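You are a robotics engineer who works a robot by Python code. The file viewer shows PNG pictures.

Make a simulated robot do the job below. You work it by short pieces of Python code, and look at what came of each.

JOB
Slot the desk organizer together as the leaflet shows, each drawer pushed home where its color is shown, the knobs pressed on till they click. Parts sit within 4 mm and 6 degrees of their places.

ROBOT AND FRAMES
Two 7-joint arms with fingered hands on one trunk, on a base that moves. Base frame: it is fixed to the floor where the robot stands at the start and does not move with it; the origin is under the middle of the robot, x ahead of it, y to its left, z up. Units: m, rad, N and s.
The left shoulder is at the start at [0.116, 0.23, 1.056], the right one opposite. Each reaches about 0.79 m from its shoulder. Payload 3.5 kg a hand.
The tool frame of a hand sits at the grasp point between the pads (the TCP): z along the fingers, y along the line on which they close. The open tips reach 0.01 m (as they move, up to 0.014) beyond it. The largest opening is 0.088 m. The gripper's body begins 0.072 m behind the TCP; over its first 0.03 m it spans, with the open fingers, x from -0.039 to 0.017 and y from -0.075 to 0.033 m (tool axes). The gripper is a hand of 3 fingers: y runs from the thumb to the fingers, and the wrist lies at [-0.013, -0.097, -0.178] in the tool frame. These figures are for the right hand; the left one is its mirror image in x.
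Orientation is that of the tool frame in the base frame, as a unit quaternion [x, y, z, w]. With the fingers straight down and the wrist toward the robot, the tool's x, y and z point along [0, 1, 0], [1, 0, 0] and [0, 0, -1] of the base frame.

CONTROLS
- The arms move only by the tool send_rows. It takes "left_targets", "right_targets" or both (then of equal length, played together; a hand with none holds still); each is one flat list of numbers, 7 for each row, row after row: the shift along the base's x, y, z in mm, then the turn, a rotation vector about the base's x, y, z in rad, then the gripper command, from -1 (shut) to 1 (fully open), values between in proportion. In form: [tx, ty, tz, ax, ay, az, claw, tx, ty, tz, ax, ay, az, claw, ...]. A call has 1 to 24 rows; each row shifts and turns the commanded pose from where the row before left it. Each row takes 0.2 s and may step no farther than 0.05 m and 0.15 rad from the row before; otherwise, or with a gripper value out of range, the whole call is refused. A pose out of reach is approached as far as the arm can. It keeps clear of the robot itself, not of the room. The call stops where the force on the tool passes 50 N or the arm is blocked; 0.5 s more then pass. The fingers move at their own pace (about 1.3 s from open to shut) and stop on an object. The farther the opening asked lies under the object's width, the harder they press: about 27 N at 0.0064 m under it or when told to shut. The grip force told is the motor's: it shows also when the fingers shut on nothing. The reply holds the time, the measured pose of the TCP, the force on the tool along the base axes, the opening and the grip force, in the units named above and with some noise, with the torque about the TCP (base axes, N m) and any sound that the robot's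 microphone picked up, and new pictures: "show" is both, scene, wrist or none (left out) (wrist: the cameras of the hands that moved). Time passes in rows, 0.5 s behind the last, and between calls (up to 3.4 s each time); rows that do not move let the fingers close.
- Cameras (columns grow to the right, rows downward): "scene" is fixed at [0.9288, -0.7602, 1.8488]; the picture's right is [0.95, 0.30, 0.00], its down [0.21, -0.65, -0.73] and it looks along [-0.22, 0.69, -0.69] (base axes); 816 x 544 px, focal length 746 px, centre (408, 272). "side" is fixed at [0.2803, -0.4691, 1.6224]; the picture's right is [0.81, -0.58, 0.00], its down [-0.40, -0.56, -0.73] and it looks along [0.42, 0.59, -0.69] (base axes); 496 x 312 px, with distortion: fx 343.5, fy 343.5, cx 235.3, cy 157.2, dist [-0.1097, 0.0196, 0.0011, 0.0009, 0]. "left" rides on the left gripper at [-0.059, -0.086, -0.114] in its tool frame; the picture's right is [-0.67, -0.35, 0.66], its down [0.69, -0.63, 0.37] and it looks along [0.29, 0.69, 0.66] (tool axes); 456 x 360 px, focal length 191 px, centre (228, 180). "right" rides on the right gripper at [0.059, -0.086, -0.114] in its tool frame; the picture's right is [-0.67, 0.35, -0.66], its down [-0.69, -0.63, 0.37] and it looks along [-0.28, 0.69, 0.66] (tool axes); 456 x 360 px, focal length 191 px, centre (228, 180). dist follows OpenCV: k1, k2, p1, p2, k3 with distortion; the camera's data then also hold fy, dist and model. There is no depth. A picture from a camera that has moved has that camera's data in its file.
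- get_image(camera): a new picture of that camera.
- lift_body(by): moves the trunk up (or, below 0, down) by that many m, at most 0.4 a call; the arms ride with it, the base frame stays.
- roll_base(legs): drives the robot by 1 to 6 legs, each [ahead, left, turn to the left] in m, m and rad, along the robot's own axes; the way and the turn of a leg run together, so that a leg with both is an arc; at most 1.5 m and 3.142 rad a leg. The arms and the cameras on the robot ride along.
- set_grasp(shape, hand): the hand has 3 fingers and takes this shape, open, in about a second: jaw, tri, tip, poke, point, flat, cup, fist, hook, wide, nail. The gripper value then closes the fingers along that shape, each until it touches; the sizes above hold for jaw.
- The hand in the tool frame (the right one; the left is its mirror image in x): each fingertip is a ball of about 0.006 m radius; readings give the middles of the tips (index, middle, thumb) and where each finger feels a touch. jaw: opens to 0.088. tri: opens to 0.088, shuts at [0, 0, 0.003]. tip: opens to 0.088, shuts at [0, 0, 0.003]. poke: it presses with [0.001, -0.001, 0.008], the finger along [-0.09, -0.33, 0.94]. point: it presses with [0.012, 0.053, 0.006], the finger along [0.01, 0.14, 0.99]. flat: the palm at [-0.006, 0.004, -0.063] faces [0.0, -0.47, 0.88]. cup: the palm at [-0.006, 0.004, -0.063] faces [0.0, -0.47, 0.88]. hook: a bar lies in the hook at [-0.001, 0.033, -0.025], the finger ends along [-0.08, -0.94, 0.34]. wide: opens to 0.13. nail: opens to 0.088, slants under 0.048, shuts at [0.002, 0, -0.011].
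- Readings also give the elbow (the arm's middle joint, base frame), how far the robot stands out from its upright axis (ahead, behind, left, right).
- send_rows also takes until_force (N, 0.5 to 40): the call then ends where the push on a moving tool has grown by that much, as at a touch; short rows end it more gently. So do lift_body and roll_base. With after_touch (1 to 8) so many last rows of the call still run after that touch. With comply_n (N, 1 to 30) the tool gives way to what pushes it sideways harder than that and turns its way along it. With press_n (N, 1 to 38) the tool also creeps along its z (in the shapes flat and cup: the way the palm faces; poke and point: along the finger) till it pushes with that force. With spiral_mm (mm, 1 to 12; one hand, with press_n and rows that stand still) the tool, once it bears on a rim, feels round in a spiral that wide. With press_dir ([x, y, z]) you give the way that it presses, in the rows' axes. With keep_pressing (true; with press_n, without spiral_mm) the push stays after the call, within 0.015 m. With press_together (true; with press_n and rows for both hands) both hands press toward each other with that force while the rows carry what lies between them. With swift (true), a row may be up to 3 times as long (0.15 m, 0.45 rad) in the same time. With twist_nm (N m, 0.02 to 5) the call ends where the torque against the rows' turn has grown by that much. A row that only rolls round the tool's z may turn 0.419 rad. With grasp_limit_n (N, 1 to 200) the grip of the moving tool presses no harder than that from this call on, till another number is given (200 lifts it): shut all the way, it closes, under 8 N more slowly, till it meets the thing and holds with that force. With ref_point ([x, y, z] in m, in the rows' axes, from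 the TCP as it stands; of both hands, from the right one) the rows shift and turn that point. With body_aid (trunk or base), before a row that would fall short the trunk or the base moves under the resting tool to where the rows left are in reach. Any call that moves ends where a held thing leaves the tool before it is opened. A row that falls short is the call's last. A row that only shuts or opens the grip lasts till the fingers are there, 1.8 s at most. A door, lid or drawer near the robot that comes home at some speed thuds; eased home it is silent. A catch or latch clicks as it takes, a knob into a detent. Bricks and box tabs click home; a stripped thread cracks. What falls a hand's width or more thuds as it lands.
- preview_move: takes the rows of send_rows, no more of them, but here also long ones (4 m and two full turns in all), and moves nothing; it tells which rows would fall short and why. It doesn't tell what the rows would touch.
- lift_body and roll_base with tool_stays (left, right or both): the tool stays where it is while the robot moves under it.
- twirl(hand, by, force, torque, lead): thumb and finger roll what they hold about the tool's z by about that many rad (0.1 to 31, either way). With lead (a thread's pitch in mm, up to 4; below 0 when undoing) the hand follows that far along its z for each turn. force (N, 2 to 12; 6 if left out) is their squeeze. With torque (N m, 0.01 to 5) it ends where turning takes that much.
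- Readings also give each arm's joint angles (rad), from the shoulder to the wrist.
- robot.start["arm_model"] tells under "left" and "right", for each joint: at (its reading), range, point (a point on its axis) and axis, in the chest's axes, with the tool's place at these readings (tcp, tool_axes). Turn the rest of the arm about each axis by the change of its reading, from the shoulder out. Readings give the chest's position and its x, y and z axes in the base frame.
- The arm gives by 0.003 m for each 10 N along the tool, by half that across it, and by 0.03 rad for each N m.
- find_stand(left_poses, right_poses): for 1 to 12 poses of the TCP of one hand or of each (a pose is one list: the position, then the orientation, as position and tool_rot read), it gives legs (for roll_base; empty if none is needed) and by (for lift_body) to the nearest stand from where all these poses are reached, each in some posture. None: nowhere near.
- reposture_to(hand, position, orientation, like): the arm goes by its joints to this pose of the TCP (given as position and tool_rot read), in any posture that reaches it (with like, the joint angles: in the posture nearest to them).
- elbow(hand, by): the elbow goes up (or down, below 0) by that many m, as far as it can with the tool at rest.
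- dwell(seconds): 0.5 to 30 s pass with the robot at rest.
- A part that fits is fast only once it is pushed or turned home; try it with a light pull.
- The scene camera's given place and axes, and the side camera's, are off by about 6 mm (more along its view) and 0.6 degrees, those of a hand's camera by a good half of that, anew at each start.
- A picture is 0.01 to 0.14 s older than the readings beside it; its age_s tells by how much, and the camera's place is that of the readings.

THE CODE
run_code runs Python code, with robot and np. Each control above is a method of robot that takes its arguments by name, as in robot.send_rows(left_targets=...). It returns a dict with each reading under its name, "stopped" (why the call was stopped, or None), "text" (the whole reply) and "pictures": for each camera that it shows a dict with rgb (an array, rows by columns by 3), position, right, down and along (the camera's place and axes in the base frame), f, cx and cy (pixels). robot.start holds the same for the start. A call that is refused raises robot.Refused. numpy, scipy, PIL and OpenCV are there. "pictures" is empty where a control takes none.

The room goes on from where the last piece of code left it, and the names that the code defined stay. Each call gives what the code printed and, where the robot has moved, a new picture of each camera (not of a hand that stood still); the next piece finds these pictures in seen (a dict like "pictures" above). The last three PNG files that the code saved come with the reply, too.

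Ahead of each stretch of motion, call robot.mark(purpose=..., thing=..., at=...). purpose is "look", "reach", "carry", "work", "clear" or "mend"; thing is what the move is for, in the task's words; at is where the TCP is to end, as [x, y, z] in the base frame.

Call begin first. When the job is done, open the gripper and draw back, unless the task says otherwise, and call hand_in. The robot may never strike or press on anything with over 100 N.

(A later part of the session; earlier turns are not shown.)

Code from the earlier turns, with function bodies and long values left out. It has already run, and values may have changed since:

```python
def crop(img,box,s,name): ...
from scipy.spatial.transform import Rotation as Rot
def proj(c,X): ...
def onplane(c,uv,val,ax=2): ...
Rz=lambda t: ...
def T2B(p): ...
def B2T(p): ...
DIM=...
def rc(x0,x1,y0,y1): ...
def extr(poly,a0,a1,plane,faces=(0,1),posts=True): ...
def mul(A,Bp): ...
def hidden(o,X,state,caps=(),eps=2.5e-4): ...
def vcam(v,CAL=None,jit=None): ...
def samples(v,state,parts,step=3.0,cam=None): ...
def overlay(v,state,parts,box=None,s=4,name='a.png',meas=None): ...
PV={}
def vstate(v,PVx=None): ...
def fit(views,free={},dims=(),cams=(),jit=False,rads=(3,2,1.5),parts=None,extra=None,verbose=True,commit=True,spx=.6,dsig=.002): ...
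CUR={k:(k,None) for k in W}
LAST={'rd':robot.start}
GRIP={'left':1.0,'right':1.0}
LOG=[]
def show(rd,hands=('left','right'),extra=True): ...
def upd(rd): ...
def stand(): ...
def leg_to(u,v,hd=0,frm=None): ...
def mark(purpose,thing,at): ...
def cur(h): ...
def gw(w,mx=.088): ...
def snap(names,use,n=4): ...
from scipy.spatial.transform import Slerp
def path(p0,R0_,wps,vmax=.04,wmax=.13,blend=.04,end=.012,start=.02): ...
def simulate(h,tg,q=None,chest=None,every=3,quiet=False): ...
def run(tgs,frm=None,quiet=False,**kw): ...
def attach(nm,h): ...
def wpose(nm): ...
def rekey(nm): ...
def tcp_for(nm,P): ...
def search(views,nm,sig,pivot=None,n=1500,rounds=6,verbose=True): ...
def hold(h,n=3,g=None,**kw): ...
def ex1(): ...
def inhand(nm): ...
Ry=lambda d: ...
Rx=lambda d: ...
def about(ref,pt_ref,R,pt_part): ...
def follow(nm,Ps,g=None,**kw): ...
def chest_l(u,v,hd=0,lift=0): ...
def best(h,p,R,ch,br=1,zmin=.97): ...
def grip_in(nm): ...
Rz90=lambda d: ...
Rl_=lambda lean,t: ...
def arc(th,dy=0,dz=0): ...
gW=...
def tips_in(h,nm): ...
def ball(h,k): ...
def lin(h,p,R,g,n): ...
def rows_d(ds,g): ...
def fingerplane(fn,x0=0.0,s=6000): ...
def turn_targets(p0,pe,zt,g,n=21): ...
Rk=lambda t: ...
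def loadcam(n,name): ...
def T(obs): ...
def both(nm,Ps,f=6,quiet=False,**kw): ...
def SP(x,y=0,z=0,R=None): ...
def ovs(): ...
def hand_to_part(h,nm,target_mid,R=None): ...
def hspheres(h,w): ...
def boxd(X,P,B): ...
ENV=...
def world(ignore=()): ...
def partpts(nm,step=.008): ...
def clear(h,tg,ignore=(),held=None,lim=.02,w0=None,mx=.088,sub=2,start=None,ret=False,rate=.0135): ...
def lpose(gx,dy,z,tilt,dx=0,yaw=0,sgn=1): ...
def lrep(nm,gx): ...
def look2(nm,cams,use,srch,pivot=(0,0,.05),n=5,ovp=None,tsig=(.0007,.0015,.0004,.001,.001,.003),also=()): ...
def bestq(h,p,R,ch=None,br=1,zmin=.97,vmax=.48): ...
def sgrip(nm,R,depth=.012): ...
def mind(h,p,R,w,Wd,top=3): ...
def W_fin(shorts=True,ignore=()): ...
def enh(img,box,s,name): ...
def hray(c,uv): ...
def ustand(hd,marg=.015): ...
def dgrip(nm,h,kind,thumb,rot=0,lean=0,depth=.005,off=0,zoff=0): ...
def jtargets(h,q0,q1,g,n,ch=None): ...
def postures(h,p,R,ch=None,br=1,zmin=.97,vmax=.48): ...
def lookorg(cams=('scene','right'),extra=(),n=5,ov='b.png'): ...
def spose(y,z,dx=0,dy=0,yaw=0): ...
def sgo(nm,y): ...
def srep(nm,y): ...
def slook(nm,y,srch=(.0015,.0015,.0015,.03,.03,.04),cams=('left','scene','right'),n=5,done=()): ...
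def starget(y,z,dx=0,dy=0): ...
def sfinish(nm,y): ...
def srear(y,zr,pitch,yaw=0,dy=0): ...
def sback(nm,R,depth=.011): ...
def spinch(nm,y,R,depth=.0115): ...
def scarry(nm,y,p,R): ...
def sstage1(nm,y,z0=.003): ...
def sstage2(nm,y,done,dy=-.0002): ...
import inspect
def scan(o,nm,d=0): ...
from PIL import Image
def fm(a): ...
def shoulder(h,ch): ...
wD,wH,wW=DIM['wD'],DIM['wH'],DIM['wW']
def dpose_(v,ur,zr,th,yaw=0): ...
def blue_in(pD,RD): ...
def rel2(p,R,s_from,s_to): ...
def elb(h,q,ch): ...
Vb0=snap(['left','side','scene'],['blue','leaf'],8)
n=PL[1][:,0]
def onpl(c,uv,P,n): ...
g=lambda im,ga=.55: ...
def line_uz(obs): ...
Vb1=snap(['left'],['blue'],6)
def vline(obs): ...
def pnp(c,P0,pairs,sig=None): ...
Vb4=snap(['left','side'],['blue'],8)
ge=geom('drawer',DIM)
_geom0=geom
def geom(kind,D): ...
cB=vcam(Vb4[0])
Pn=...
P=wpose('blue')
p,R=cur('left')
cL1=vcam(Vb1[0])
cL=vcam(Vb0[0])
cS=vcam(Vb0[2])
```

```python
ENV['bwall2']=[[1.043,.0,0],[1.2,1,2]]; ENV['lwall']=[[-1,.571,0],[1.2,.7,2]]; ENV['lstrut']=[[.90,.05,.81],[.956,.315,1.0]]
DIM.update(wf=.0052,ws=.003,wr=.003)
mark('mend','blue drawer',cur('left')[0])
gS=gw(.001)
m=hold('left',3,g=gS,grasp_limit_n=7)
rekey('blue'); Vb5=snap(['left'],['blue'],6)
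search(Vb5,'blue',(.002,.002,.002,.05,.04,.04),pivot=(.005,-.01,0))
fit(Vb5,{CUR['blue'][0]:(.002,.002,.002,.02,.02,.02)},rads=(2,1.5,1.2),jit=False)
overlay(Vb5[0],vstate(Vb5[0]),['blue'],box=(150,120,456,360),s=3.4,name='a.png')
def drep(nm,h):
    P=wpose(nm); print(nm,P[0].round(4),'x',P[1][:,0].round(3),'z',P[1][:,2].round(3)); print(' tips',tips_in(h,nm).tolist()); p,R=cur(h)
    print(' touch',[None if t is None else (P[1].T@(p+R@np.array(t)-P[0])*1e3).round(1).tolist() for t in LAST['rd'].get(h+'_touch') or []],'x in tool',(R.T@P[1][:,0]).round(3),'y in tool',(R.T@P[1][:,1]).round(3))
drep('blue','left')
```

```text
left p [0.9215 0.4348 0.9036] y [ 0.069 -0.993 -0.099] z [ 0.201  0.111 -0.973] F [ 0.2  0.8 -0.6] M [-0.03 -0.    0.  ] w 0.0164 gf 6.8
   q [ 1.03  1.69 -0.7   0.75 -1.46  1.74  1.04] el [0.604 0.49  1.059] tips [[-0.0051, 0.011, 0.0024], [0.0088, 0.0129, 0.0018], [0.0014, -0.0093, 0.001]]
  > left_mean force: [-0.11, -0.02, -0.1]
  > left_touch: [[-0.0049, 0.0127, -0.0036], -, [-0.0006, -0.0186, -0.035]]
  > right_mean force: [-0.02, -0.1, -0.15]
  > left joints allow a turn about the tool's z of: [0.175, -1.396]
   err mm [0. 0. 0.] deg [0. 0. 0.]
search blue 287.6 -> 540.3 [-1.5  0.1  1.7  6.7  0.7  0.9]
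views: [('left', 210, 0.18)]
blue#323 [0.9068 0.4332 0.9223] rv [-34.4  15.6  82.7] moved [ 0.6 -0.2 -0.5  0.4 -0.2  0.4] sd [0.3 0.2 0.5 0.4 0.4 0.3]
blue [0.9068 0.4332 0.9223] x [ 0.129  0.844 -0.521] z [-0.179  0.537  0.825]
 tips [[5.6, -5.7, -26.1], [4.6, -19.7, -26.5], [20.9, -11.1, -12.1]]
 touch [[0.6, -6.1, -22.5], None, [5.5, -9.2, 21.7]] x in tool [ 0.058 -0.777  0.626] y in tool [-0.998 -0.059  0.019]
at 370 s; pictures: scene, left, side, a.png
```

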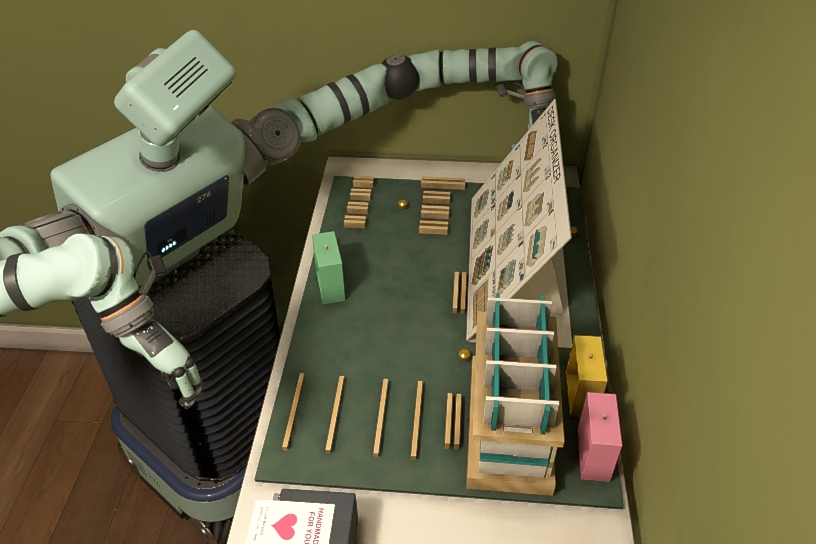

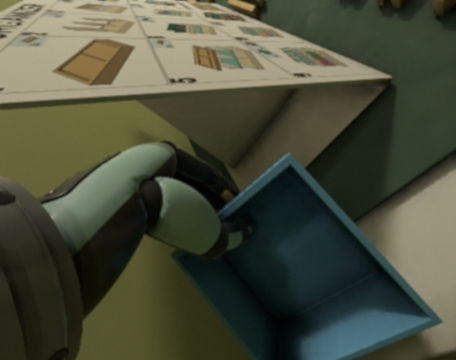

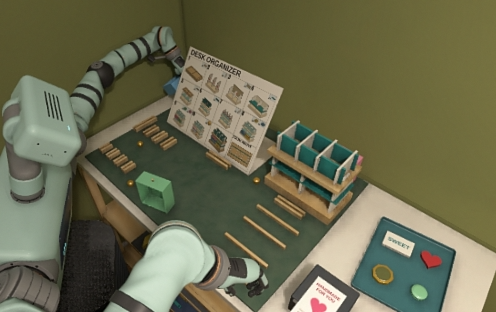

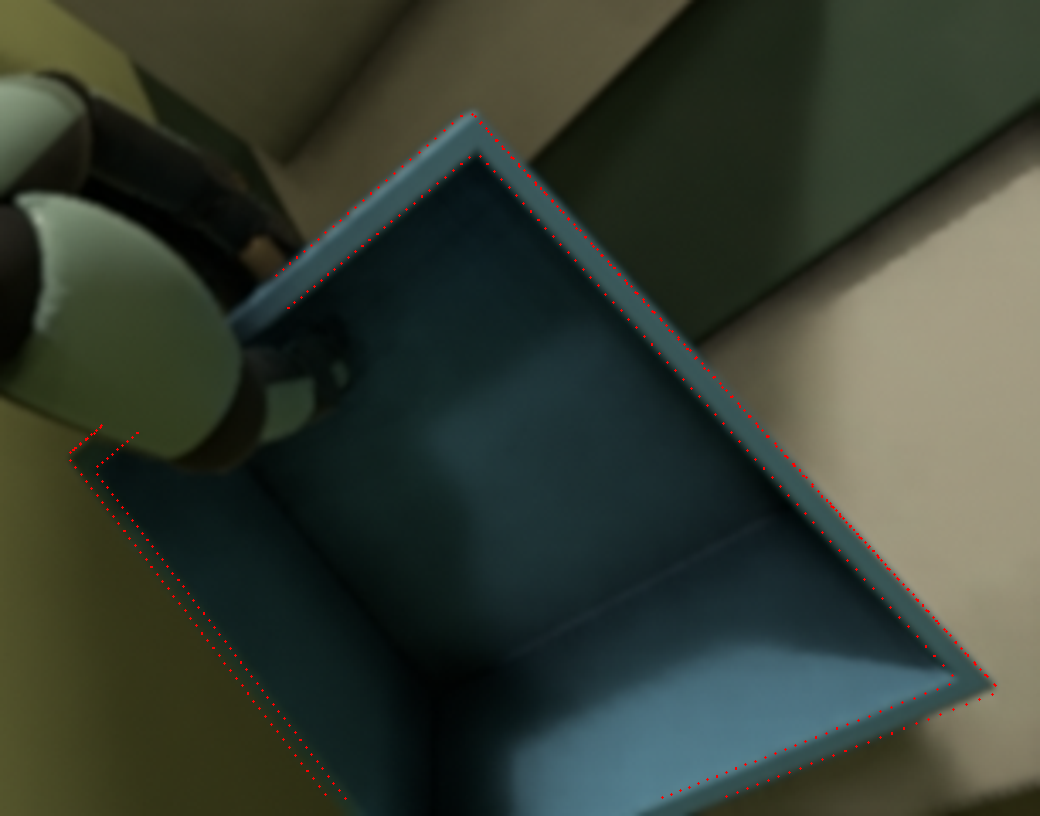

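```python
attach('blue','left')
print(len(LOG),type(LOG[0]))
rows=[]
for r in LOG:
    rd=r if isinstance(r,dict) else r[-1]
    for h in ('left','right'):
        if rd.get(h+'_shape')=='wide': rows.append((round(rd[h+'_grip_width'],4),h,rd[h+'_fingertips'],rd[h+'_gripper_force'],rd.get(h+'_touch')))
seenw=set()
for r in sorted(rows,key=lambda r:r[0]):
    k=(round(r[0],3),r[1])
    if k in seenw: continue
    seenw.add(k); print(r)
print([round(gW(w),3) for w in (.08,.095,.11,.13)])
```

```text
178 <class 'dict'>
(0.0066, 'right', [[0.0053, 0.0094, 0.003], [-0.0093, 0.0082, 0.0037], [0.0002, -0.0089, 0.0021]], 0.0, None)
(0.0082, 'right', [[0.0047, 0.0098, 0.0031], [-0.0092, 0.0099, 0.0028], [-0.0001, -0.0104, 0.0025]], 0.1, [None, [-0.0148, 0.0123, 0.0027], None])
(0.0092, 'right', [[0.0047, 0.0098, 0.0031], [-0.0092, 0.0099, 0.0028], [-0.0001, -0.0104, 0.0025]], 0.0, [None, [-0.0138, 0.0123, 0.002], None])
(0.0285, 'right', [[0.0037, 0.0213, 0.0028], [-0.0094, 0.0209, 0.0022], [-0.0004, -0.0219, 0.0032]], 27.0, [[0.0045, 0.0218, -0.0018], [-0.0087, 0.0212, -0.0022], [0.0, -0.0249, 0.0097]])
(0.0447, 'right', [[0.0056, 0.0292, 0.0027], [-0.0088, 0.0298, 0.0037], [-0.0002, -0.0301, 0.0017]], 0.0, [[0.0089, 0.0299, 0.0053], None, [0.0044, -0.0302, 0.0027]])
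(0.0456, 'right', [[0.0047, 0.0288, 0.0036], [-0.0088, 0.0298, 0.0037], [-0.0003, -0.0281, 0.0025]], 0.0, [[0.009, 0.0277, 0.0045], None, [0.0052, -0.0304, 0.0045]])
(0.0468, 'right', [[0.0052, 0.0379, 0.0031], [-0.0094, 0.0364, 0.0046], [-0.0004, -0.0164, 0.0008]], 10.2, [[0.0053, 0.0364, -0.0022], [-0.0091, 0.0353, -0.0038], [-0.0005, -0.0165, -0.0032]])
(0.0476, 'right', [[0.0052, 0.0294, 0.0029], [-0.0088, 0.0298, 0.0037], [-0.001, -0.0302, 0.0036]], 0.0, [[0.0088, 0.0286, 0.0052], None, [0.0032, -0.0291, 0.004]])
(0.0593, 'right', [[0.0056, 0.0468, 0.0026], [-0.0084, 0.0475, 0.003], [-0.0007, -0.0248, 0.0027]], 0.1, [[0.0052, 0.041, -0.0007], [-0.009, 0.042, 0.0019], [0.0011, -0.0259, 0.0015]])
(0.0616, 'right', [[0.0038, 0.0488, 0.0028], [-0.0084, 0.0475, 0.003], [0.0001, -0.0337, 0.0017]], 0.1, [[0.0046, 0.0424, -0.0041], [-0.0095, 0.0434, 0.0011], [0.0001, -0.0351, -0.0016]])
(0.0657, 'right', [[0.0047, 0.0396, 0.0035], [-0.0087, 0.0389, 0.0025], [0.0004, -0.0406, 0.0013]], 0.1, [None, None, [0.0031, -0.0454, 0.0084]])
(0.0755, 'right', [[0.0046, 0.0405, 0.0028], [-0.0094, 0.0487, 0.003], [0.0, -0.0488, 0.0005]], 0.1, [None, None, [-0.0005, -0.0479, -0.0046]])
(0.0792, 'right', [[0.0047, 0.0356, 0.006], [-0.0086, 0.0428, 0.0037], [-0.0006, -0.0344, 0.0045]], 8.2, [[0.0048, 0.0347, 0.0008], [-0.0085, 0.0383, 0.0011], None])
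(0.0799, 'right', [[0.0047, 0.0396, 0.0035], [-0.0093, 0.0387, 0.0028], [-0.0001, -0.0506, -0.0005]], 0.0, [None, None, [0.0, -0.0493, 0.0056]])
(0.0815, 'right', [[0.003, 0.0449, 0.0045], [-0.0086, 0.0573, 0.0022], [0.0007, -0.0516, -0.0004]], 3.1, [[0.008, 0.0432, -0.0013], [-0.0091, 0.0541, -0.0017], [-0.0002, -0.046, -0.0046]])
(0.0899, 'right', [[0.0045, 0.0459, 0.0031], [-0.0079, 0.0565, 0.002], [0.0007, -0.0516, -0.0004]], 3.3, [[0.007, 0.0453, -0.0023], [-0.008, 0.0539, -0.0018], [0.0013, -0.0474, -0.0051]])
(0.0931, 'right', [[0.0044, 0.0512, 0.0014], [-0.0094, 0.0499, 0.0032], [-0.0004, -0.0555, -0.0025]], 26.7, [[0.0054, 0.0469, -0.002], [-0.0085, 0.0465, 0.0019], [0.0003, -0.0537, -0.0019]])
(0.0946, 'right', [[0.0051, 0.0505, 0.0009], [-0.009, 0.0528, 0.0021], [-0.0001, -0.0528, -0.0014]], 0.2, [None, None, [0.0009, -0.0528, -0.0059]])
(0.0971, 'right', [[0.0049, 0.0555, -0.0011], [-0.0089, 0.0542, 0.0014], [0.0002, -0.0537, -0.001]], 8.1, [[0.0061, 0.0498, -0.0056], [-0.0092, 0.049, -0.0021], [0.0002, -0.0492, -0.008]])
(0.0989, 'right', [[0.0049, 0.054, -0.0013], [-0.009, 0.0536, 0.0003], [0.0, -0.0541, -0.0016]], 12.5, [[0.0067, 0.0503, -0.0055], [-0.0088, 0.051, -0.0006], [-0.0001, -0.0493, -0.0068]])
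(0.0997, 'right', [[0.0055, 0.0563, -0.002], [-0.0086, 0.0566, -0.0002], [-0.0001, -0.055, -0.0024]], 1.2, [[0.006, 0.0511, -0.0037], [-0.0096, 0.0508, -0.0001], [0.0005, -0.0486, -0.0068]])
(0.1035, 'right', [[0.0049, 0.0566, -0.0021], [-0.0099, 0.0568, -0.0006], [0.0006, -0.0562, -0.0026]], 0.1, None)
(0.1049, 'right', [[0.0059, 0.0596, -0.0032], [-0.0085, 0.0613, -0.0032], [-0.0002, -0.0602, -0.0046]], 0.0, None)
(0.1081, 'right', [[0.0053, 0.0588, -0.0029], [-0.0088, 0.0597, -0.0033], [0.0, -0.0605, -0.004]], 0.0, None)
(0.1092, 'right', [[0.0052, 0.0601, -0.0049], [-0.0091, 0.0594, -0.0032], [-0.0003, -0.0605, -0.0058]], 0.0, None)
(0.1123, 'right', [[0.0055, 0.0607, -0.0054], [-0.011, 0.0622, -0.0038], [0.0004, -0.0618, -0.0057]], 0.0, None)
(0.117, 'right', [[0.0051, 0.0638, -0.0077], [-0.009, 0.0642, -0.0047], [0.0001, -0.0634, -0.0069]], 0.1, None)
(0.1283, 'right', [[0.0055, 0.0673, -0.0101], [-0.009, 0.07, -0.0106], [0.0, -0.07, -0.0122]], 0.0, None)
(0.1298, 'right', [[0.0056, 0.0701, -0.0113], [-0.009, 0.0705, -0.0112], [0.0004, -0.0706, -0.0129]], 0.1, None)
[0.231, 0.462, 0.692, 1.0]
at 370 s; pictures: none, as the robot has not moved
```

```python
def wgrip(nm,h,thumb,rot,depth,zoff=0,lean=0):
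    G=dgrip(nm,h,'W',thumb,rot,lean,depth=depth,zoff=zoff); return G[0]+G[1]@[0,0,.003],G[1]
def wr_(h,p,R): return p+R@np.array([.013 if h=='left' else -.013,-.097,-.178])
Wd=world(('blue',))
for nm in ('yellow','pink'):
  for h in ('left','right'):
    for thumb in (1,-1):
      for rot in (-20,-15,-10,10,15,20):
        for zoff in (0,):
            p,R=mul(wpose(nm),wgrip(nm,h,thumb,rot,.010,zoff)); wr=wr_(h,p,R)
            if wr[0]>.965: continue
            W2={k:v for k,v in Wd.items() if k!=nm}
            print(nm,h,'yaw',round(np.degrees(np.arctan2(R[1,1],R[0,1]))),thumb,rot,wr.round(3),fm(mind(h,p+R@[0,0,-.004],R,.104,W2,3)))
```

```text
yellow left yaw 90 1 -20 [ 0.904 -0.225  1.062] [(-9.2, 's3', 'wrist'), (-3.5, 'longB', 'wrist'), (1.1, 's2', 'wrist')]
yellow left yaw 90 1 -15 [ 0.918 -0.225  1.068] [(1.3, 's3', 'wrist'), (4.1, 'pink', 'thumb'), (8.7, 'longB', 'wrist')]
yellow left yaw 90 1 -10 [ 0.933 -0.225  1.072] [(4.2, 'pink', 'thumb'), (12.3, 's3', 'wrist'), (13.7, 'bwall', 'cam')]
yellow left yaw -90 -1 10 [ 0.956 -0.03   1.076] [(-20.7, 'leaf', 'wrist'), (2.9, 'pink', 'idx'), (28.0, 'top', 'palm')]
yellow left yaw -90 -1 15 [ 0.941 -0.03   1.074] [(-34.7, 'leaf', 'wrist'), (2.8, 'pink', 'idx'), (21.3, 'top', 'palm')]
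yellow left yaw -90 -1 20 [ 0.925 -0.031  1.07 ] [(-39.5, 'leaf', 'wrist'), (2.5, 'pink', 'idx'), (13.3, 's4', 'palm')]
yellow right yaw 90 1 -20 [ 0.927 -0.225  1.07 ] [(-17.0, 'longB', 'cam'), (-9.6, 's2', 'cam'), (3.8, 'pink', 'thumb')]
yellow right yaw 90 1 -15 [ 0.942 -0.224  1.074] [(-18.3, 'longB', 'cam'), (-9.6, 's2', 'cam'), (3.9, 'pink', 'thumb')]
yellow right yaw 90 1 -10 [ 0.957 -0.224  1.076] [(-15.8, 'longB', 'cam'), (-9.5, 's2', 'cam'), (4.0, 'pink', 'thumb')]
yellow right yaw -90 -1 10 [ 0.932 -0.031  1.072] [(-39.2, 'leaf', 'wrist'), (2.8, 'pink', 'mid'), (14.7, 'bwall', 'cam')]
yellow right yaw -90 -1 15 [ 0.917 -0.031  1.068] [(-36.0, 'leaf', 'wrist'), (2.6, 'pink', 'mid'), (12.9, 's4', 'wrist')]
yellow right yaw -90 -1 20 [ 0.903 -0.031  1.062] [(-27.3, 'leaf', 'wrist'), (2.4, 'pink', 'mid'), (5.2, 'longB', 'wrist')]
pink left yaw -92 1 15 [ 0.954 -0.147  1.074] [(-14.5, 'longB', 'cam'), (-1.0, 's3', 'cam'), (4.2, 'yellow', 'thumb')]
pink left yaw -92 1 20 [ 0.938 -0.147  1.07 ] [(-20.5, 'longB', 'cam'), (-2.4, 's3', 'cam'), (4.1, 'yellow', 'thumb')]
pink left yaw 88 -1 -20 [ 0.911 -0.34   1.062] [(-4.8, 's1', 'wrist'), (2.5, 'yellow', 'mid'), (3.5, 'longB', 'wrist')]
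pink left yaw 88 -1 -15 [ 0.925 -0.34   1.067] [(2.8, 'yellow', 'mid'), (7.1, 's1', 'wrist'), (16.3, 'longB', 'wrist')]
pink left yaw 88 -1 -10 [ 0.94  -0.341  1.072] [(3.1, 'yellow', 'mid'), (7.0, 'bwall', 'cam'), (19.0, 's1', 'wrist')]
pink right yaw -92 1 10 [ 0.945 -0.147  1.072] [(1.9, 'bwall', 'cam'), (4.4, 'yellow', 'thumb'), (20.4, 's3', 'wrist')]
pink right yaw -92 1 15 [ 0.93  -0.146  1.067] [(4.4, 'yellow', 'thumb'), (8.2, 's3', 'wrist'), (13.8, 'bwall', 'cam')]
pink right yaw -92 1 20 [ 0.916 -0.146  1.062] [(-4.0, 's3', 'wrist'), (4.3, 'yellow', 'thumb'), (4.9, 'longB', 'wrist')]
pink right yaw 88 -1 -20 [ 0.933 -0.341  1.07 ] [(2.7, 'yellow', 'idx'), (3.0, 'longB', 'cam'), (12.4, 's1', 'cam')]
pink right yaw 88 -1 -15 [ 0.948 -0.341  1.074] [(3.0, 'yellow', 'idx'), (4.4, 'longB', 'cam'), (14.2, 's1', 'cam')]
pink right yaw 88 -1 -10 [ 0.964 -0.341  1.076] [(3.2, 'yellow', 'idx'), (7.0, 'longB', 'cam'), (16.3, 's1', 'cam')]
at 370 s; pictures: none, as the robot has not moved
```

```python
Vr=snap(['right'],['base'],5); cR2=vcam(Vr[0]); crop(g(cR2['rgb'],.7),(0,0,456,360),2.4,'a.png')
for nm,uv,z in (('table RF corner',(258,215),.808),('table RR corner',(247,87),.808),('furn1',(316,235),0),('furn2',(338,345),0),('furn3',(345,300),.0),('floor',(300,300),0)):
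    print(nm,B2T(onplane(cR2,uv,z)).round(2))
from PIL import ImageDraw
im=Image.open('a.png'); d=ImageDraw.Draw(im)
for t in np.linspace(0,2*np.pi,90):
    for r,col in ((.33,(255,0,0)),(.68,(0,0,255))):
        uv=np.ravel(proj(cR2,T2B((.12+r*np.cos(t),-.385+r*np.sin(t),0))))*2.4; d.ellipse([uv[0]-2,uv[1]-2,uv[0]+2,uv[1]+2],fill=col)
im.save('a.png')
```

```text
table RF corner [ 0.48 -0.68  0.81]
table RR corner [ 1.05 -0.75  0.81]
furn1 [ 0.59 -2.85  0.  ]
furn2 [-0.5  -2.64  0.  ]
furn3 [-0.2  -3.15  0.  ]
floor [-0.02 -2.12  0.  ]
at 370 s; pictures: a.png
```

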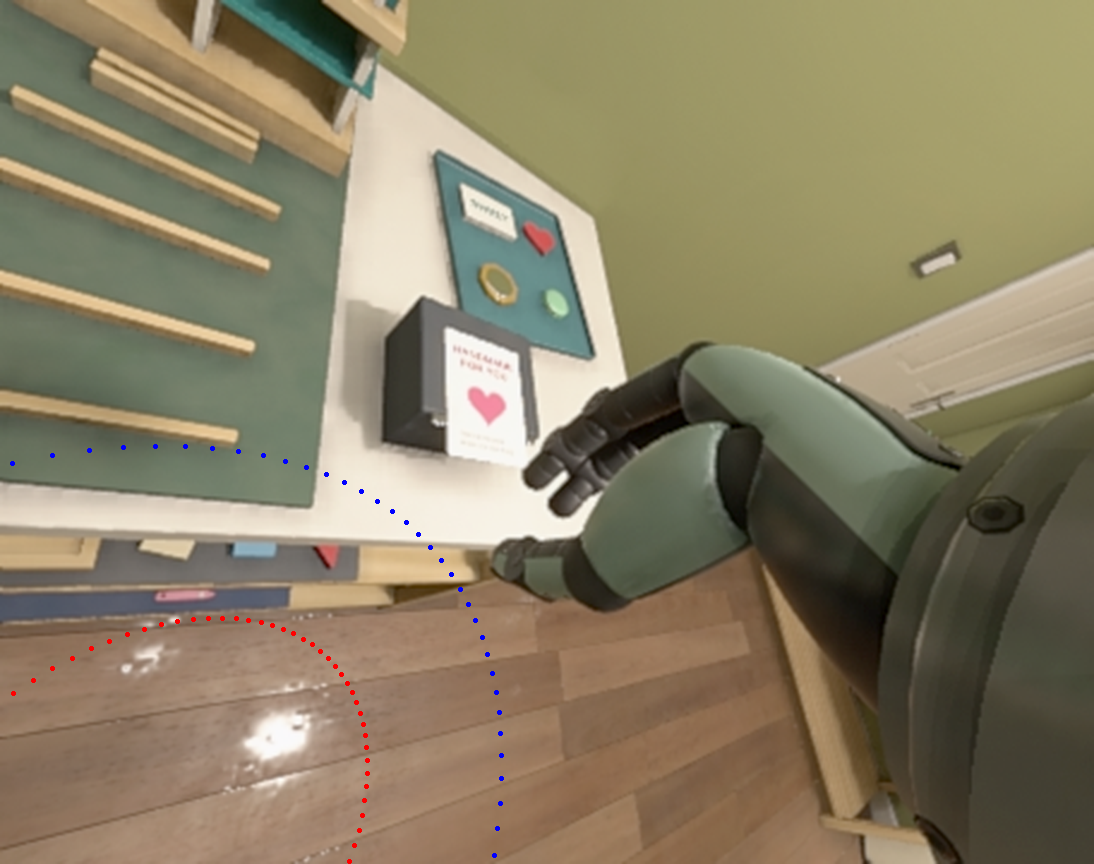

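```python
def snow(): s=stand(); return (s[0],s[1],np.degrees(s[2]))
def legsample(s0,s1,n=12):
    lg=leg_to(s1[0],s1[1],np.radians(s1[2]),frm=(s0[0],s0[1],np.radians(s0[2]))); out=[]
    for t in np.arange(1,n+1)/n:
        th=lg[2]*t; d=Rz(np.radians(s0[2])+th/2)@np.array([lg[0],lg[1],0])*t*np.sinc(th/2/np.pi); out.append((s0[0]+d[0],s0[1]+d[1],s0[2]+np.degrees(th)))
    return lg,out
def driveplan(stands,hands=None,s0=None):
    s0=s0 or snow(); hands=hands or {h:cur(h) for h in ('left','right')}; legs=[]; ss=[]; s=s0
    for s1 in stands: lg,o=legsample(s,s1); legs.append(lg); ss+=o; s=s1
    return legs,{h:[(*rel2(p,R,s0,x),GRIP[h]) for x in ss] for h,(p,R) in hands.items()},ss
p,R=cur('left'); pX=np.array([.916,.459,.912]); RX=Rx(10)@R
tgX=[(p+[0,.004,.003],Rx(3)@R,gS),(p+[-.002,.014,.007],Rx(7)@R,gS),(pX,RX,gS)]
clear('left',tgX,held='blue',lim=.03)
SI=(.04,-.36,-20.); Sm=(.0,.18,-35.4)
legs,TG,ss=driveplan([Sm,SI],{'left':(pX,RX),'right':cur('right')})
clear('left',TG['left'],held='blue',lim=.04,start=(pX,RX)); clear('right',TG['right'],lim=.1)
print(np.round(legs,3).tolist(),np.round(ss[-1],3),TG['left'][-1][0].round(3),TG['right'][-1][0].round(3), max(s[0] for s in ss[12:]))
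q=simulate('left',tgX,every=2)
print('elbow v max',max(elb('left',q,chest_l(*s,-.01))[0][1] for s in ss))
```

```text
left clear: leaf 13.8(palm@0), lwall 13.9(wrist@0), lwall* 15.4(held@2)
left clear: leaf 8.7(mid@4), lwall* 15.7(held@0), lwall 20.4(wrist@0), leaf* 25.4(held@15)
right clear: 
[[-0.103, -0.081, 0.001], [0.287, -0.461, 0.269]] [  0.04  -0.36 -20.  ] [0.724 0.112 0.912] [ 0.43  -0.797  1.039] 0.039999999999999966
0 ok [0.922 0.439 0.907] q [ 1.09  1.68 -0.72  0.75 -1.54  1.75  1.05] el [0.61 0.49 1.06] wr [0.89 0.51 1.1 ]
2 ok [0.916 0.459 0.912] q [ 1.1   1.72 -0.76  0.81 -1.63  1.76  1.06] el [0.6  0.49 1.07] wr [0.89 0.5  1.11]
elbow v max 0.49021158029074163
at 370 s; pictures: none, as the robot has not moved
```

```python
pX=np.array([.916,.461,.912]); tgX[-1]=(pX,RX,gS)
mark('carry','blue drawer',(.76,-.16,.845))
m=run({'left':tgX})
assert m['left_gripper_force']>5 and m['left_grip_width']>.01
legs,TG,ss=driveplan([Sm,SI])
r_=clear('left',TG['left'],held='blue',lim=.04,ret=True); print(r_); assert min(v[0] for v in r_.values())>.007
rd=upd(robot.roll_base(legs=legs)); print(rd['stopped']); show(rd,['left']); print(snow())
def dlook(nm,h,cams,srch=(.002,.002,.002,.04,.04,.04),n=5,extra=(),pivot=(.005,0,0),ov=True,jit=True,free={}):
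    rekey(nm); Vs=snap(list(cams),[nm]+list(extra),n)
    if srch is not None: search(Vs,nm,srch,pivot=pivot)
    fit(Vs,{CUR[nm][0]:(.0015,.0015,.0015,.02,.02,.02),**free},rads=(2,1.5,1.2),jit=jit)
    if ov:
        for v,f in zip(Vs,('a.png','b.png','c.png')):
            sm=samples(v,vstate(v),[nm],step=2)
            if not sm: continue
            uv=np.array([x[3] for x in sm]); H,W=v['cam']['rgb'].shape[:2]; mgn=25
            box=(max(0,int(uv[:,0].min()-mgn)),max(0,int(uv[:,1].min()-mgn)),min(W,int(uv[:,0].max()+mgn)),min(H,int(uv[:,1].max()+mgn)))
            overlay(v,vstate(v),[nm]+list(extra),box=box,s=min(8,1000/(box[2]-box[0]),900/(box[3]-box[1])),name=f)
    if h: drep(nm,h)
    return Vs
Vs=dlook('blue','left',('left','scene'))
```

```text
left p [0.9173 0.4615 0.9122] y [ 0.069 -0.959 -0.275] z [ 0.203  0.283 -0.937] F [ 0.9 -0.5 -1.3] M [-0.01 -0.01 -0.03] w 0.0151 gf 6.9
   q [ 1.1   1.74 -0.76  0.8  -1.62  1.76  1.05] el [0.599 0.491 1.074] tips [[-0.0049, 0.011, 0.0021], [0.0105, 0.012, 0.0021], [-0.0005, -0.0095, 0.0013]]
  > left_touch: [[-0.0059, 0.0116, -0.0039], [0.0096, 0.0087, -0.002], [-0.0007, -0.005, 0.0039]]
  > left joints allow a turn about the tool's z of: [0.175, -1.222]
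   err mm [1.3 0.5 0.2] deg [ 0.32 -0.1   0.  ]
{'leaf': (np.float64(0.01088221649496677), 'mid', 4), 'lwall': (np.float64(0.018997670991309265), 'wrist', 0), 'lwall*': (np.float64(0.013101477157503538), 'held', 0), 'leaf*': (np.float64(0.025211215227643073), 'held', 15)}
None
left p [0.7235 0.1223 0.9134] y [ 0.329 -0.904 -0.273] z [ 0.118  0.326 -0.938] F [-1.4 -0.1 -0.2] M [-0.01 -0.01  0.03] w 0.0145 gf 6.9
   q [ 1.1   1.74 -0.76  0.81 -1.62  1.76  1.05] el [0.407 0.068 1.074] tips [[-0.0049, 0.011, 0.0021], [0.0099, 0.0111, 0.0021], [-0.0005, -0.0095, 0.0013]]
  > left_touch: [[-0.0062, 0.0126, -0.0035], [0.0098, 0.008, -0.0009], [0.001, -0.0061, 0.0057]]
(np.float64(0.03765542159908771), np.float64(-0.35581257597813337), np.float64(-19.473945147577208))
search blue 335.4 -> 776.7 [-1.5 -2.3 -0.  -0.3 -0.2  0.1]
views: [('left', 200, 0.18), ('scene', 22, 0.13)]
blue#325 [-0.0119 -0.0033 -0.0211] rv [ 108.5 -101.6   37.1] moved [ 0.1  0.3  0.2  0.5 -0.  -0.1] sd [0.3 0.4 0.5 0.3 0.3 0.2]
blue [0.7087 0.1151 0.9316] x [-0.131  0.924 -0.36 ] z [-0.273  0.316  0.909]
 tips [[3.7, -7.5, -26.9], [4.5, -22.3, -26.6], [19.4, -10.7, -13.4]]
 touch [[-1.1, -6.4, -23.6], [5.0, -22.1, -22.3], [19.6, -12.3, -18.9]] x in tool [ 0.056 -0.78   0.624] y in tool [-0.998 -0.06   0.015]
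at 375 s; pictures: scene, right, left, side, a.png, b.png
```

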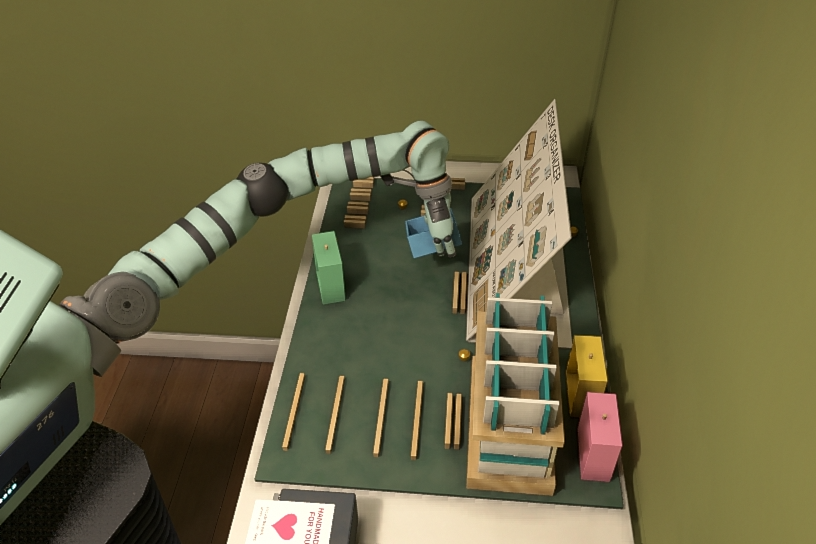

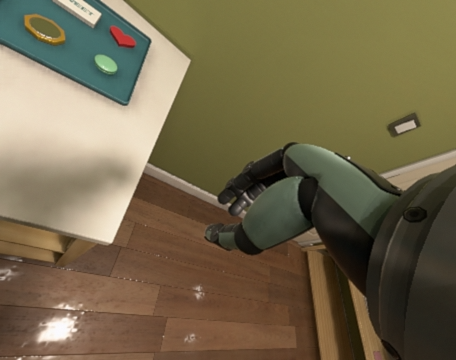

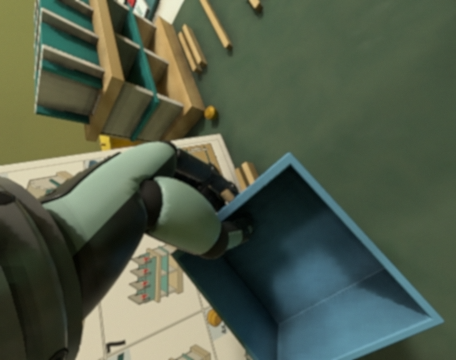

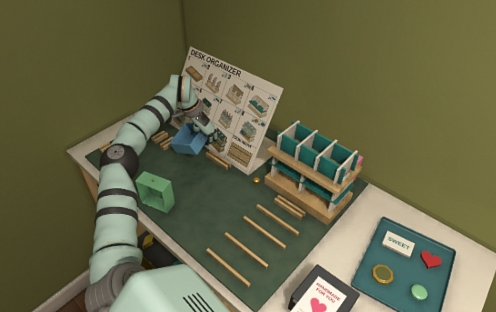

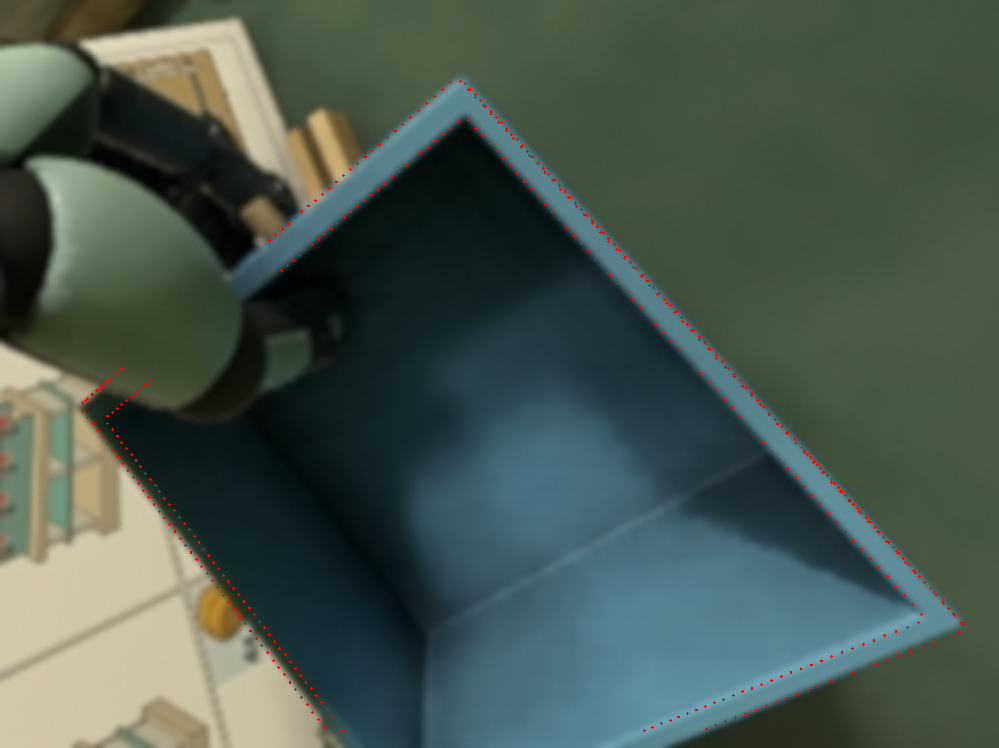

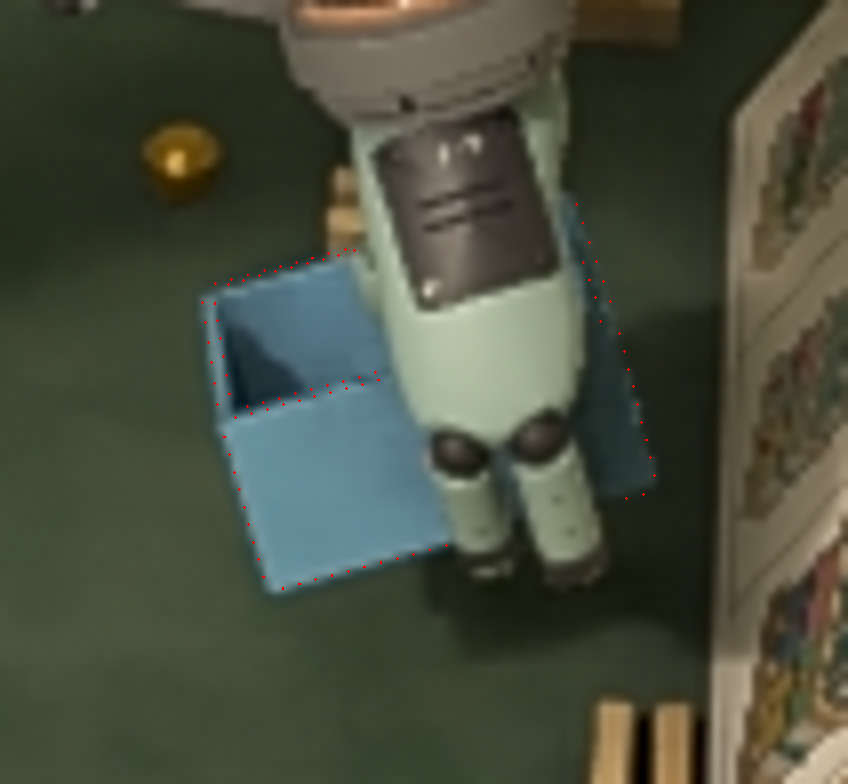

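```python
VL,VR=-.151,-.256; ZF=.8414; ZS=.8947
Ppre=dpose_(VL,.779,ZF+.004,1.0); ph,Rh=tcp_for('blue',Ppre); p,R=cur('left')
Rm=Slerp([0,1],Rot.from_matrix([R,Rh]))(.6).as_matrix()
tg=path(p,R,[(np.array([.665,-.03,.895]),Rm,gS),(ph+[-.012,.004,.012],Rh,gS),(ph,Rh,gS)],vmax=.035,wmax=.125,blend=.02,start=.014,end=.007)
print(len(tg),ph.round(3)); clear('left',tg,held='blue',lim=.03); q=simulate('left',tg,every=4)
ti=[(*tcp_for('blue',dpose_(VL,ur,ZF+.0015,.5)),gS) for ur in (.8,.82,.84,.85,.86)]
for t in ti: print(fm(mind('left',t[0],t[1],.015,world(('blue',)),3)))
simulate('left',ti,q=q,every=2)
r_=clear('left',tg,held='blue',lim=.03,ret=True); assert min(v[0] for v in r_.values())>.005
mark('carry','blue drawer',ph)
m=run({'left':tg})
Vs=dlook('blue','left',('left','scene','side'),extra=('base','shelf','up2','up3','top'))
```

```text
17 [ 0.692 -0.163  0.851]
left clear: base* 8.9(held@16), rails 12.6(idx@16), holdB* 21.5(held@16), table 22.9(idx@16), shelf* 23.2(held@16), up2* 23.3(held@16), up3* 23.6(held@16), rails* 25.9(held@16), k1* 28.4(held@14)
0 ok [0.721 0.115 0.913] q [ 1.09  1.73 -0.76  0.84 -1.63  1.76  1.04] el [0.41 0.07 1.07] wr [0.68 0.15 1.11]
4 ok [0.695 0.048 0.904] q [ 0.95  1.88 -0.74  1.28 -1.49  1.62  0.9 ] el [0.38 0.08 1.1 ] wr [0.66 0.07 1.1 ]
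8 ok [ 0.668 -0.023  0.896] q [ 0.96  1.92 -0.71  1.61 -1.57  1.62  0.71] el [0.37 0.08 1.11] wr [ 0.64 -0.01  1.1 ]
12 ok [ 0.675 -0.111  0.875] q [ 1.12  1.68 -0.71  1.74 -1.95  1.85  0.48] el [0.42 0.06 1.06] wr [ 0.65 -0.11  1.08]
16 ok [ 0.692 -0.163  0.851] q [ 1.25  1.5  -0.82  1.71 -2.14  1.94  0.3 ] el [0.46 0.03 1.04] wr [ 0.66 -0.17  1.05]
[(10.8, 'rails', 'idx'), (19.4, 'table', 'idx'), (30.5, 'holdB', 'thumb')]
[(15.9, 'rails', 'idx'), (19.4, 'table', 'idx'), (20.0, 'holdB', 'mid')]
[(6.7, 'holdB', 'idx'), (18.0, 'base', 'thumb'), (19.4, 'table', 'idx')]
[(6.1, 'holdB', 'idx'), (10.0, 'base', 'thumb'), (19.4, 'table', 'idx')]
[(5.6, 'base', 'thumb'), (6.1, 'holdB', 'idx'), (15.7, 's4', 'cam')]
0 ok [ 0.713 -0.163  0.847] q [ 1.28  1.45 -0.85  1.62 -2.17  1.95  0.25] el [0.47 0.02 1.03] wr [ 0.68 -0.17  1.05]
2 ok [ 0.753 -0.163  0.847] q [ 1.38  1.35 -0.91  1.4  -2.22  1.98  0.12] el [ 0.49 -0.01  1.03] wr [ 0.72 -0.17  1.05]
4 ok [ 0.773 -0.163  0.847] q [ 1.43  1.3  -0.95  1.28 -2.24  1.99  0.05] el [ 0.5  -0.02  1.02] wr [ 0.74 -0.17  1.05]
left p [ 0.6912 -0.1632  0.8511] y [-0.79  -0.066 -0.609] z [ 0.61   0.012 -0.792] F [-0.3 -0.6 -0.3] M [-0.    0.03  0.03] w 0.0146 gf 6.9
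   q [ 1.23  1.51 -0.8   1.73 -2.13  1.94  0.31] el [0.452 0.032 1.036] tips [[-0.0049, 0.011, 0.0021], [0.0099, 0.0111, 0.0021], [-0.0005, -0.0095, 0.0013]]
  > left_touch: [[-0.0055, 0.0119, -0.0051], [0.0103, 0.0087, -0.0025], [-0.0004, -0.0068, 0.0053]]
  > left joints allow a turn about the tool's z of: [1.92, -1.745]
   err mm [-0.9 -0.4  0.4] deg [-0.32 -0.02  0.15]
search blue 817.7 -> 932.4 [-0.6  1.  -1.1 -1.3  0.5  0.3]
views: [('left', 223, 0.26), ('scene', 301, 0.25), ('side', 146, 0.17)]
blue#326 [-0.0119 -0.0032 -0.0228] rv [ 108.2 -100.1   38.1] moved [ 0.7 -0.8 -0.4 -0.  -0.3  0.3] sd [0.3 0.3 0.5 0.3 0.3 0.2]
blue [ 0.6792 -0.1513  0.8707] x [ 0.999 -0.009 -0.041] z [0.041 0.003 0.999]
 tips [[5.6, -7.5, -28.0], [6.5, -22.3, -27.6], [21.0, -10.5, -14.1]]
 touch [[0.3, -7.1, -23.0], [5.4, -22.6, -22.5], [21.6, -10.7, -18.9]] x in tool [ 0.067 -0.764  0.642] y in tool [-0.997 -0.07   0.021]
at 379 s; pictures: scene, left, side, a.png, b.png, c.png
```

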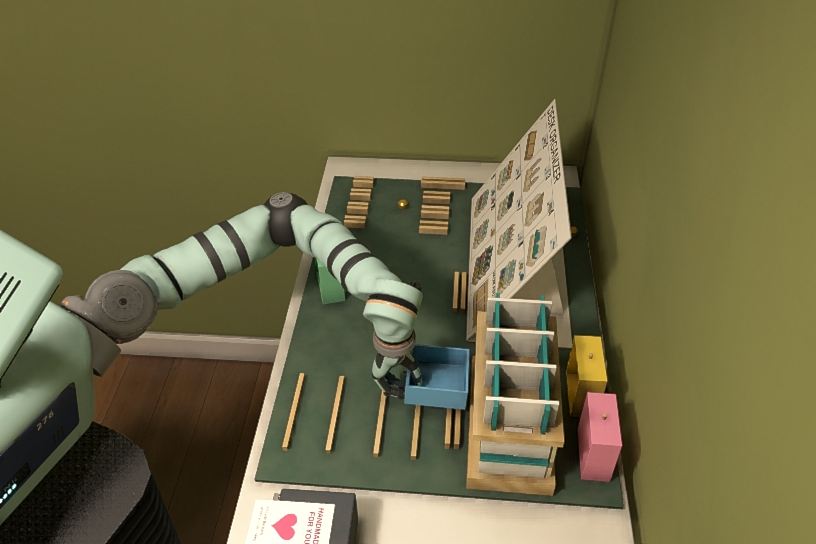

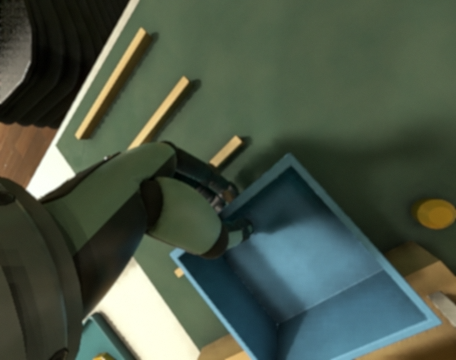

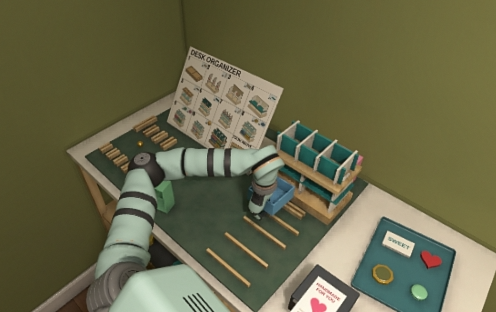

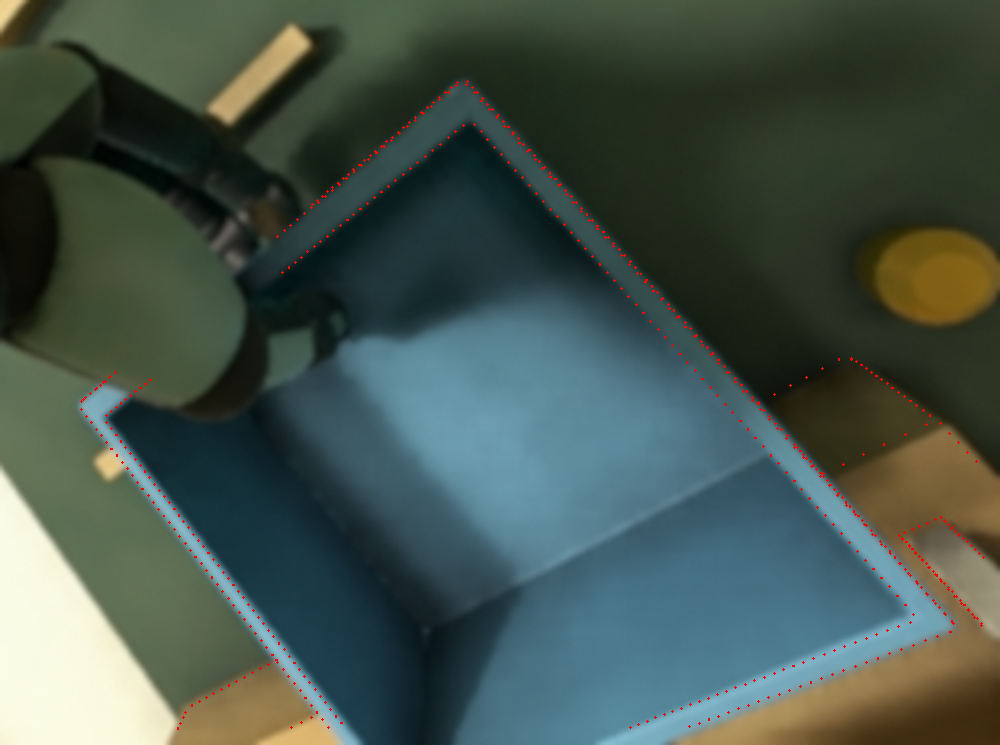

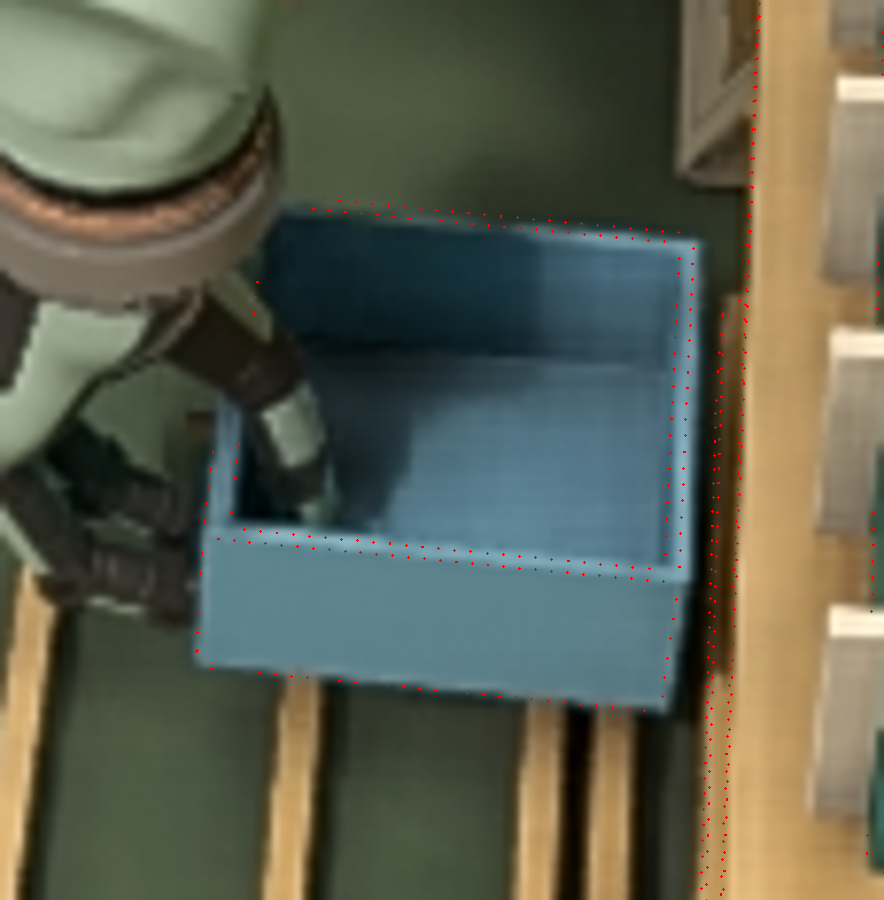

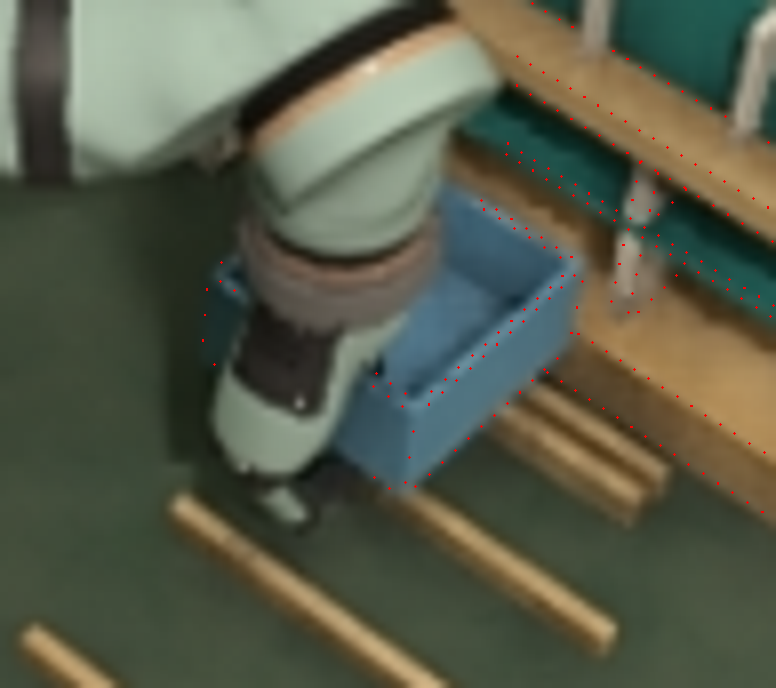

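```python
def dpos(nm,vc,zf):
    P=wpose(nm); rb=P[0]+P[1]@[wD,0,-wH/2]; fb=P[0]+P[1]@[0,0,-wH/2]; e=Rot.from_matrix(P[1]).as_euler('xyz',degrees=True)
    print('%s rear u %.4f dv %.1f dz %.1f | front u %.4f dv %.1f dz %.1f | roll %.1f pitch %.1f yaw %.1f'%(nm,rb[0],(rb[1]-vc)*1e3,(rb[2]-zf)*1e3,fb[0],(fb[1]-vc)*1e3,(fb[2]-zf)*1e3,*e))
dpos('blue',VL,ZF)
m=follow('blue',[dpose_(VL,ur,ZF+z,th) for ur,z,th in ((.785,.003,1.8),(.793,.0022,1.2),(.798,.0018,1.0))])
rekey('up3'); rekey('up2')
Vs=dlook('blue','left',('left','scene'),extra=('base','shelf','up2','up3','top'),srch=(.001,.001,.001,.015,.015,.015),free={CUR['up3'][0]:(.0005,.0007,.0002,.01,.002,.005)})
dpos('blue',VL,ZF)
overlay(Vs[0],vstate(Vs[0]),['blue','up3','base'],box=(370,230,456,350),s=8,name='c.png')
```

```text
blue rear u 0.7763 dv -1.3 dz 3.3 | front u 0.6783 dv -0.4 dz 7.3 | roll -0.2 pitch 2.3 yaw -0.5
left p [ 0.7132 -0.1617  0.8466] y [-0.778 -0.065 -0.625] z [ 0.625  0.025 -0.781] F [-0.6  0.7 -0.5] M [ 0.02 -0.    0.  ] w 0.0119 gf 6.9
   q [ 1.27  1.47 -0.83  1.65 -2.17  1.94  0.28] el [0.461 0.02  1.034] tips [[-0.0049, 0.0113, 0.0036], [0.0084, 0.0109, 0.0023], [-0.0008, -0.0088, 0.0012]]
  > left_touch: [[-0.0056, 0.0123, -0.0042], [0.0096, 0.008, -0.0014], [0.0006, -0.0071, 0.0061]]
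  > left joints allow a turn about the tool's z of: [1.92, -2.443]
   err mm [ 0.3  0.9 -1. ] deg [ 0.43  0.26 -0.08]
search blue 365.1 -> 817.2 [-1.9  2.3  0.2  0.7 -0.1  0.4]
views: [('left', 215, 0.29), ('scene', 298, 0.24)]
blue#329 [-0.0136 -0.0018 -0.0221] rv [ 109.5 -100.7   38.3] moved [ 0.2 -0.9  0.5  0.3 -0.6  0.2] sd [0.3 0.3 0.5 0.3 0.3 0.2]
up3#327 [ 0.8534 -0.0981  0.829 ] rv [ 0.1 -0.  -0.2] moved [-0.   0.2  0.  -0.1 -0.  -0. ] sd [0.5 0.5 0.2 0.5 0.1 0.3]
blue [ 0.6999 -0.1486  0.8647] x [ 1.    -0.001 -0.005] z [ 0.005 -0.025  1.   ]
 tips [[6.6, -9.6, -27.8], [7.0, -22.8, -25.9], [20.9, -12.1, -13.1]]
 touch [[0.9, -9.0, -22.4], [7.0, -23.8, -21.1], [22.8, -13.6, -17.9]] x in tool [ 0.068 -0.775  0.628] y in tool [-0.997 -0.081  0.007]
blue rear u 0.7979 dv 2.9 dz 0.7 | front u 0.6998 dv 3.0 dz 1.2 | roll 1.4 pitch 0.3 yaw -0.1
at 381 s; pictures: scene, left, side, a.png, b.png, c.png
```

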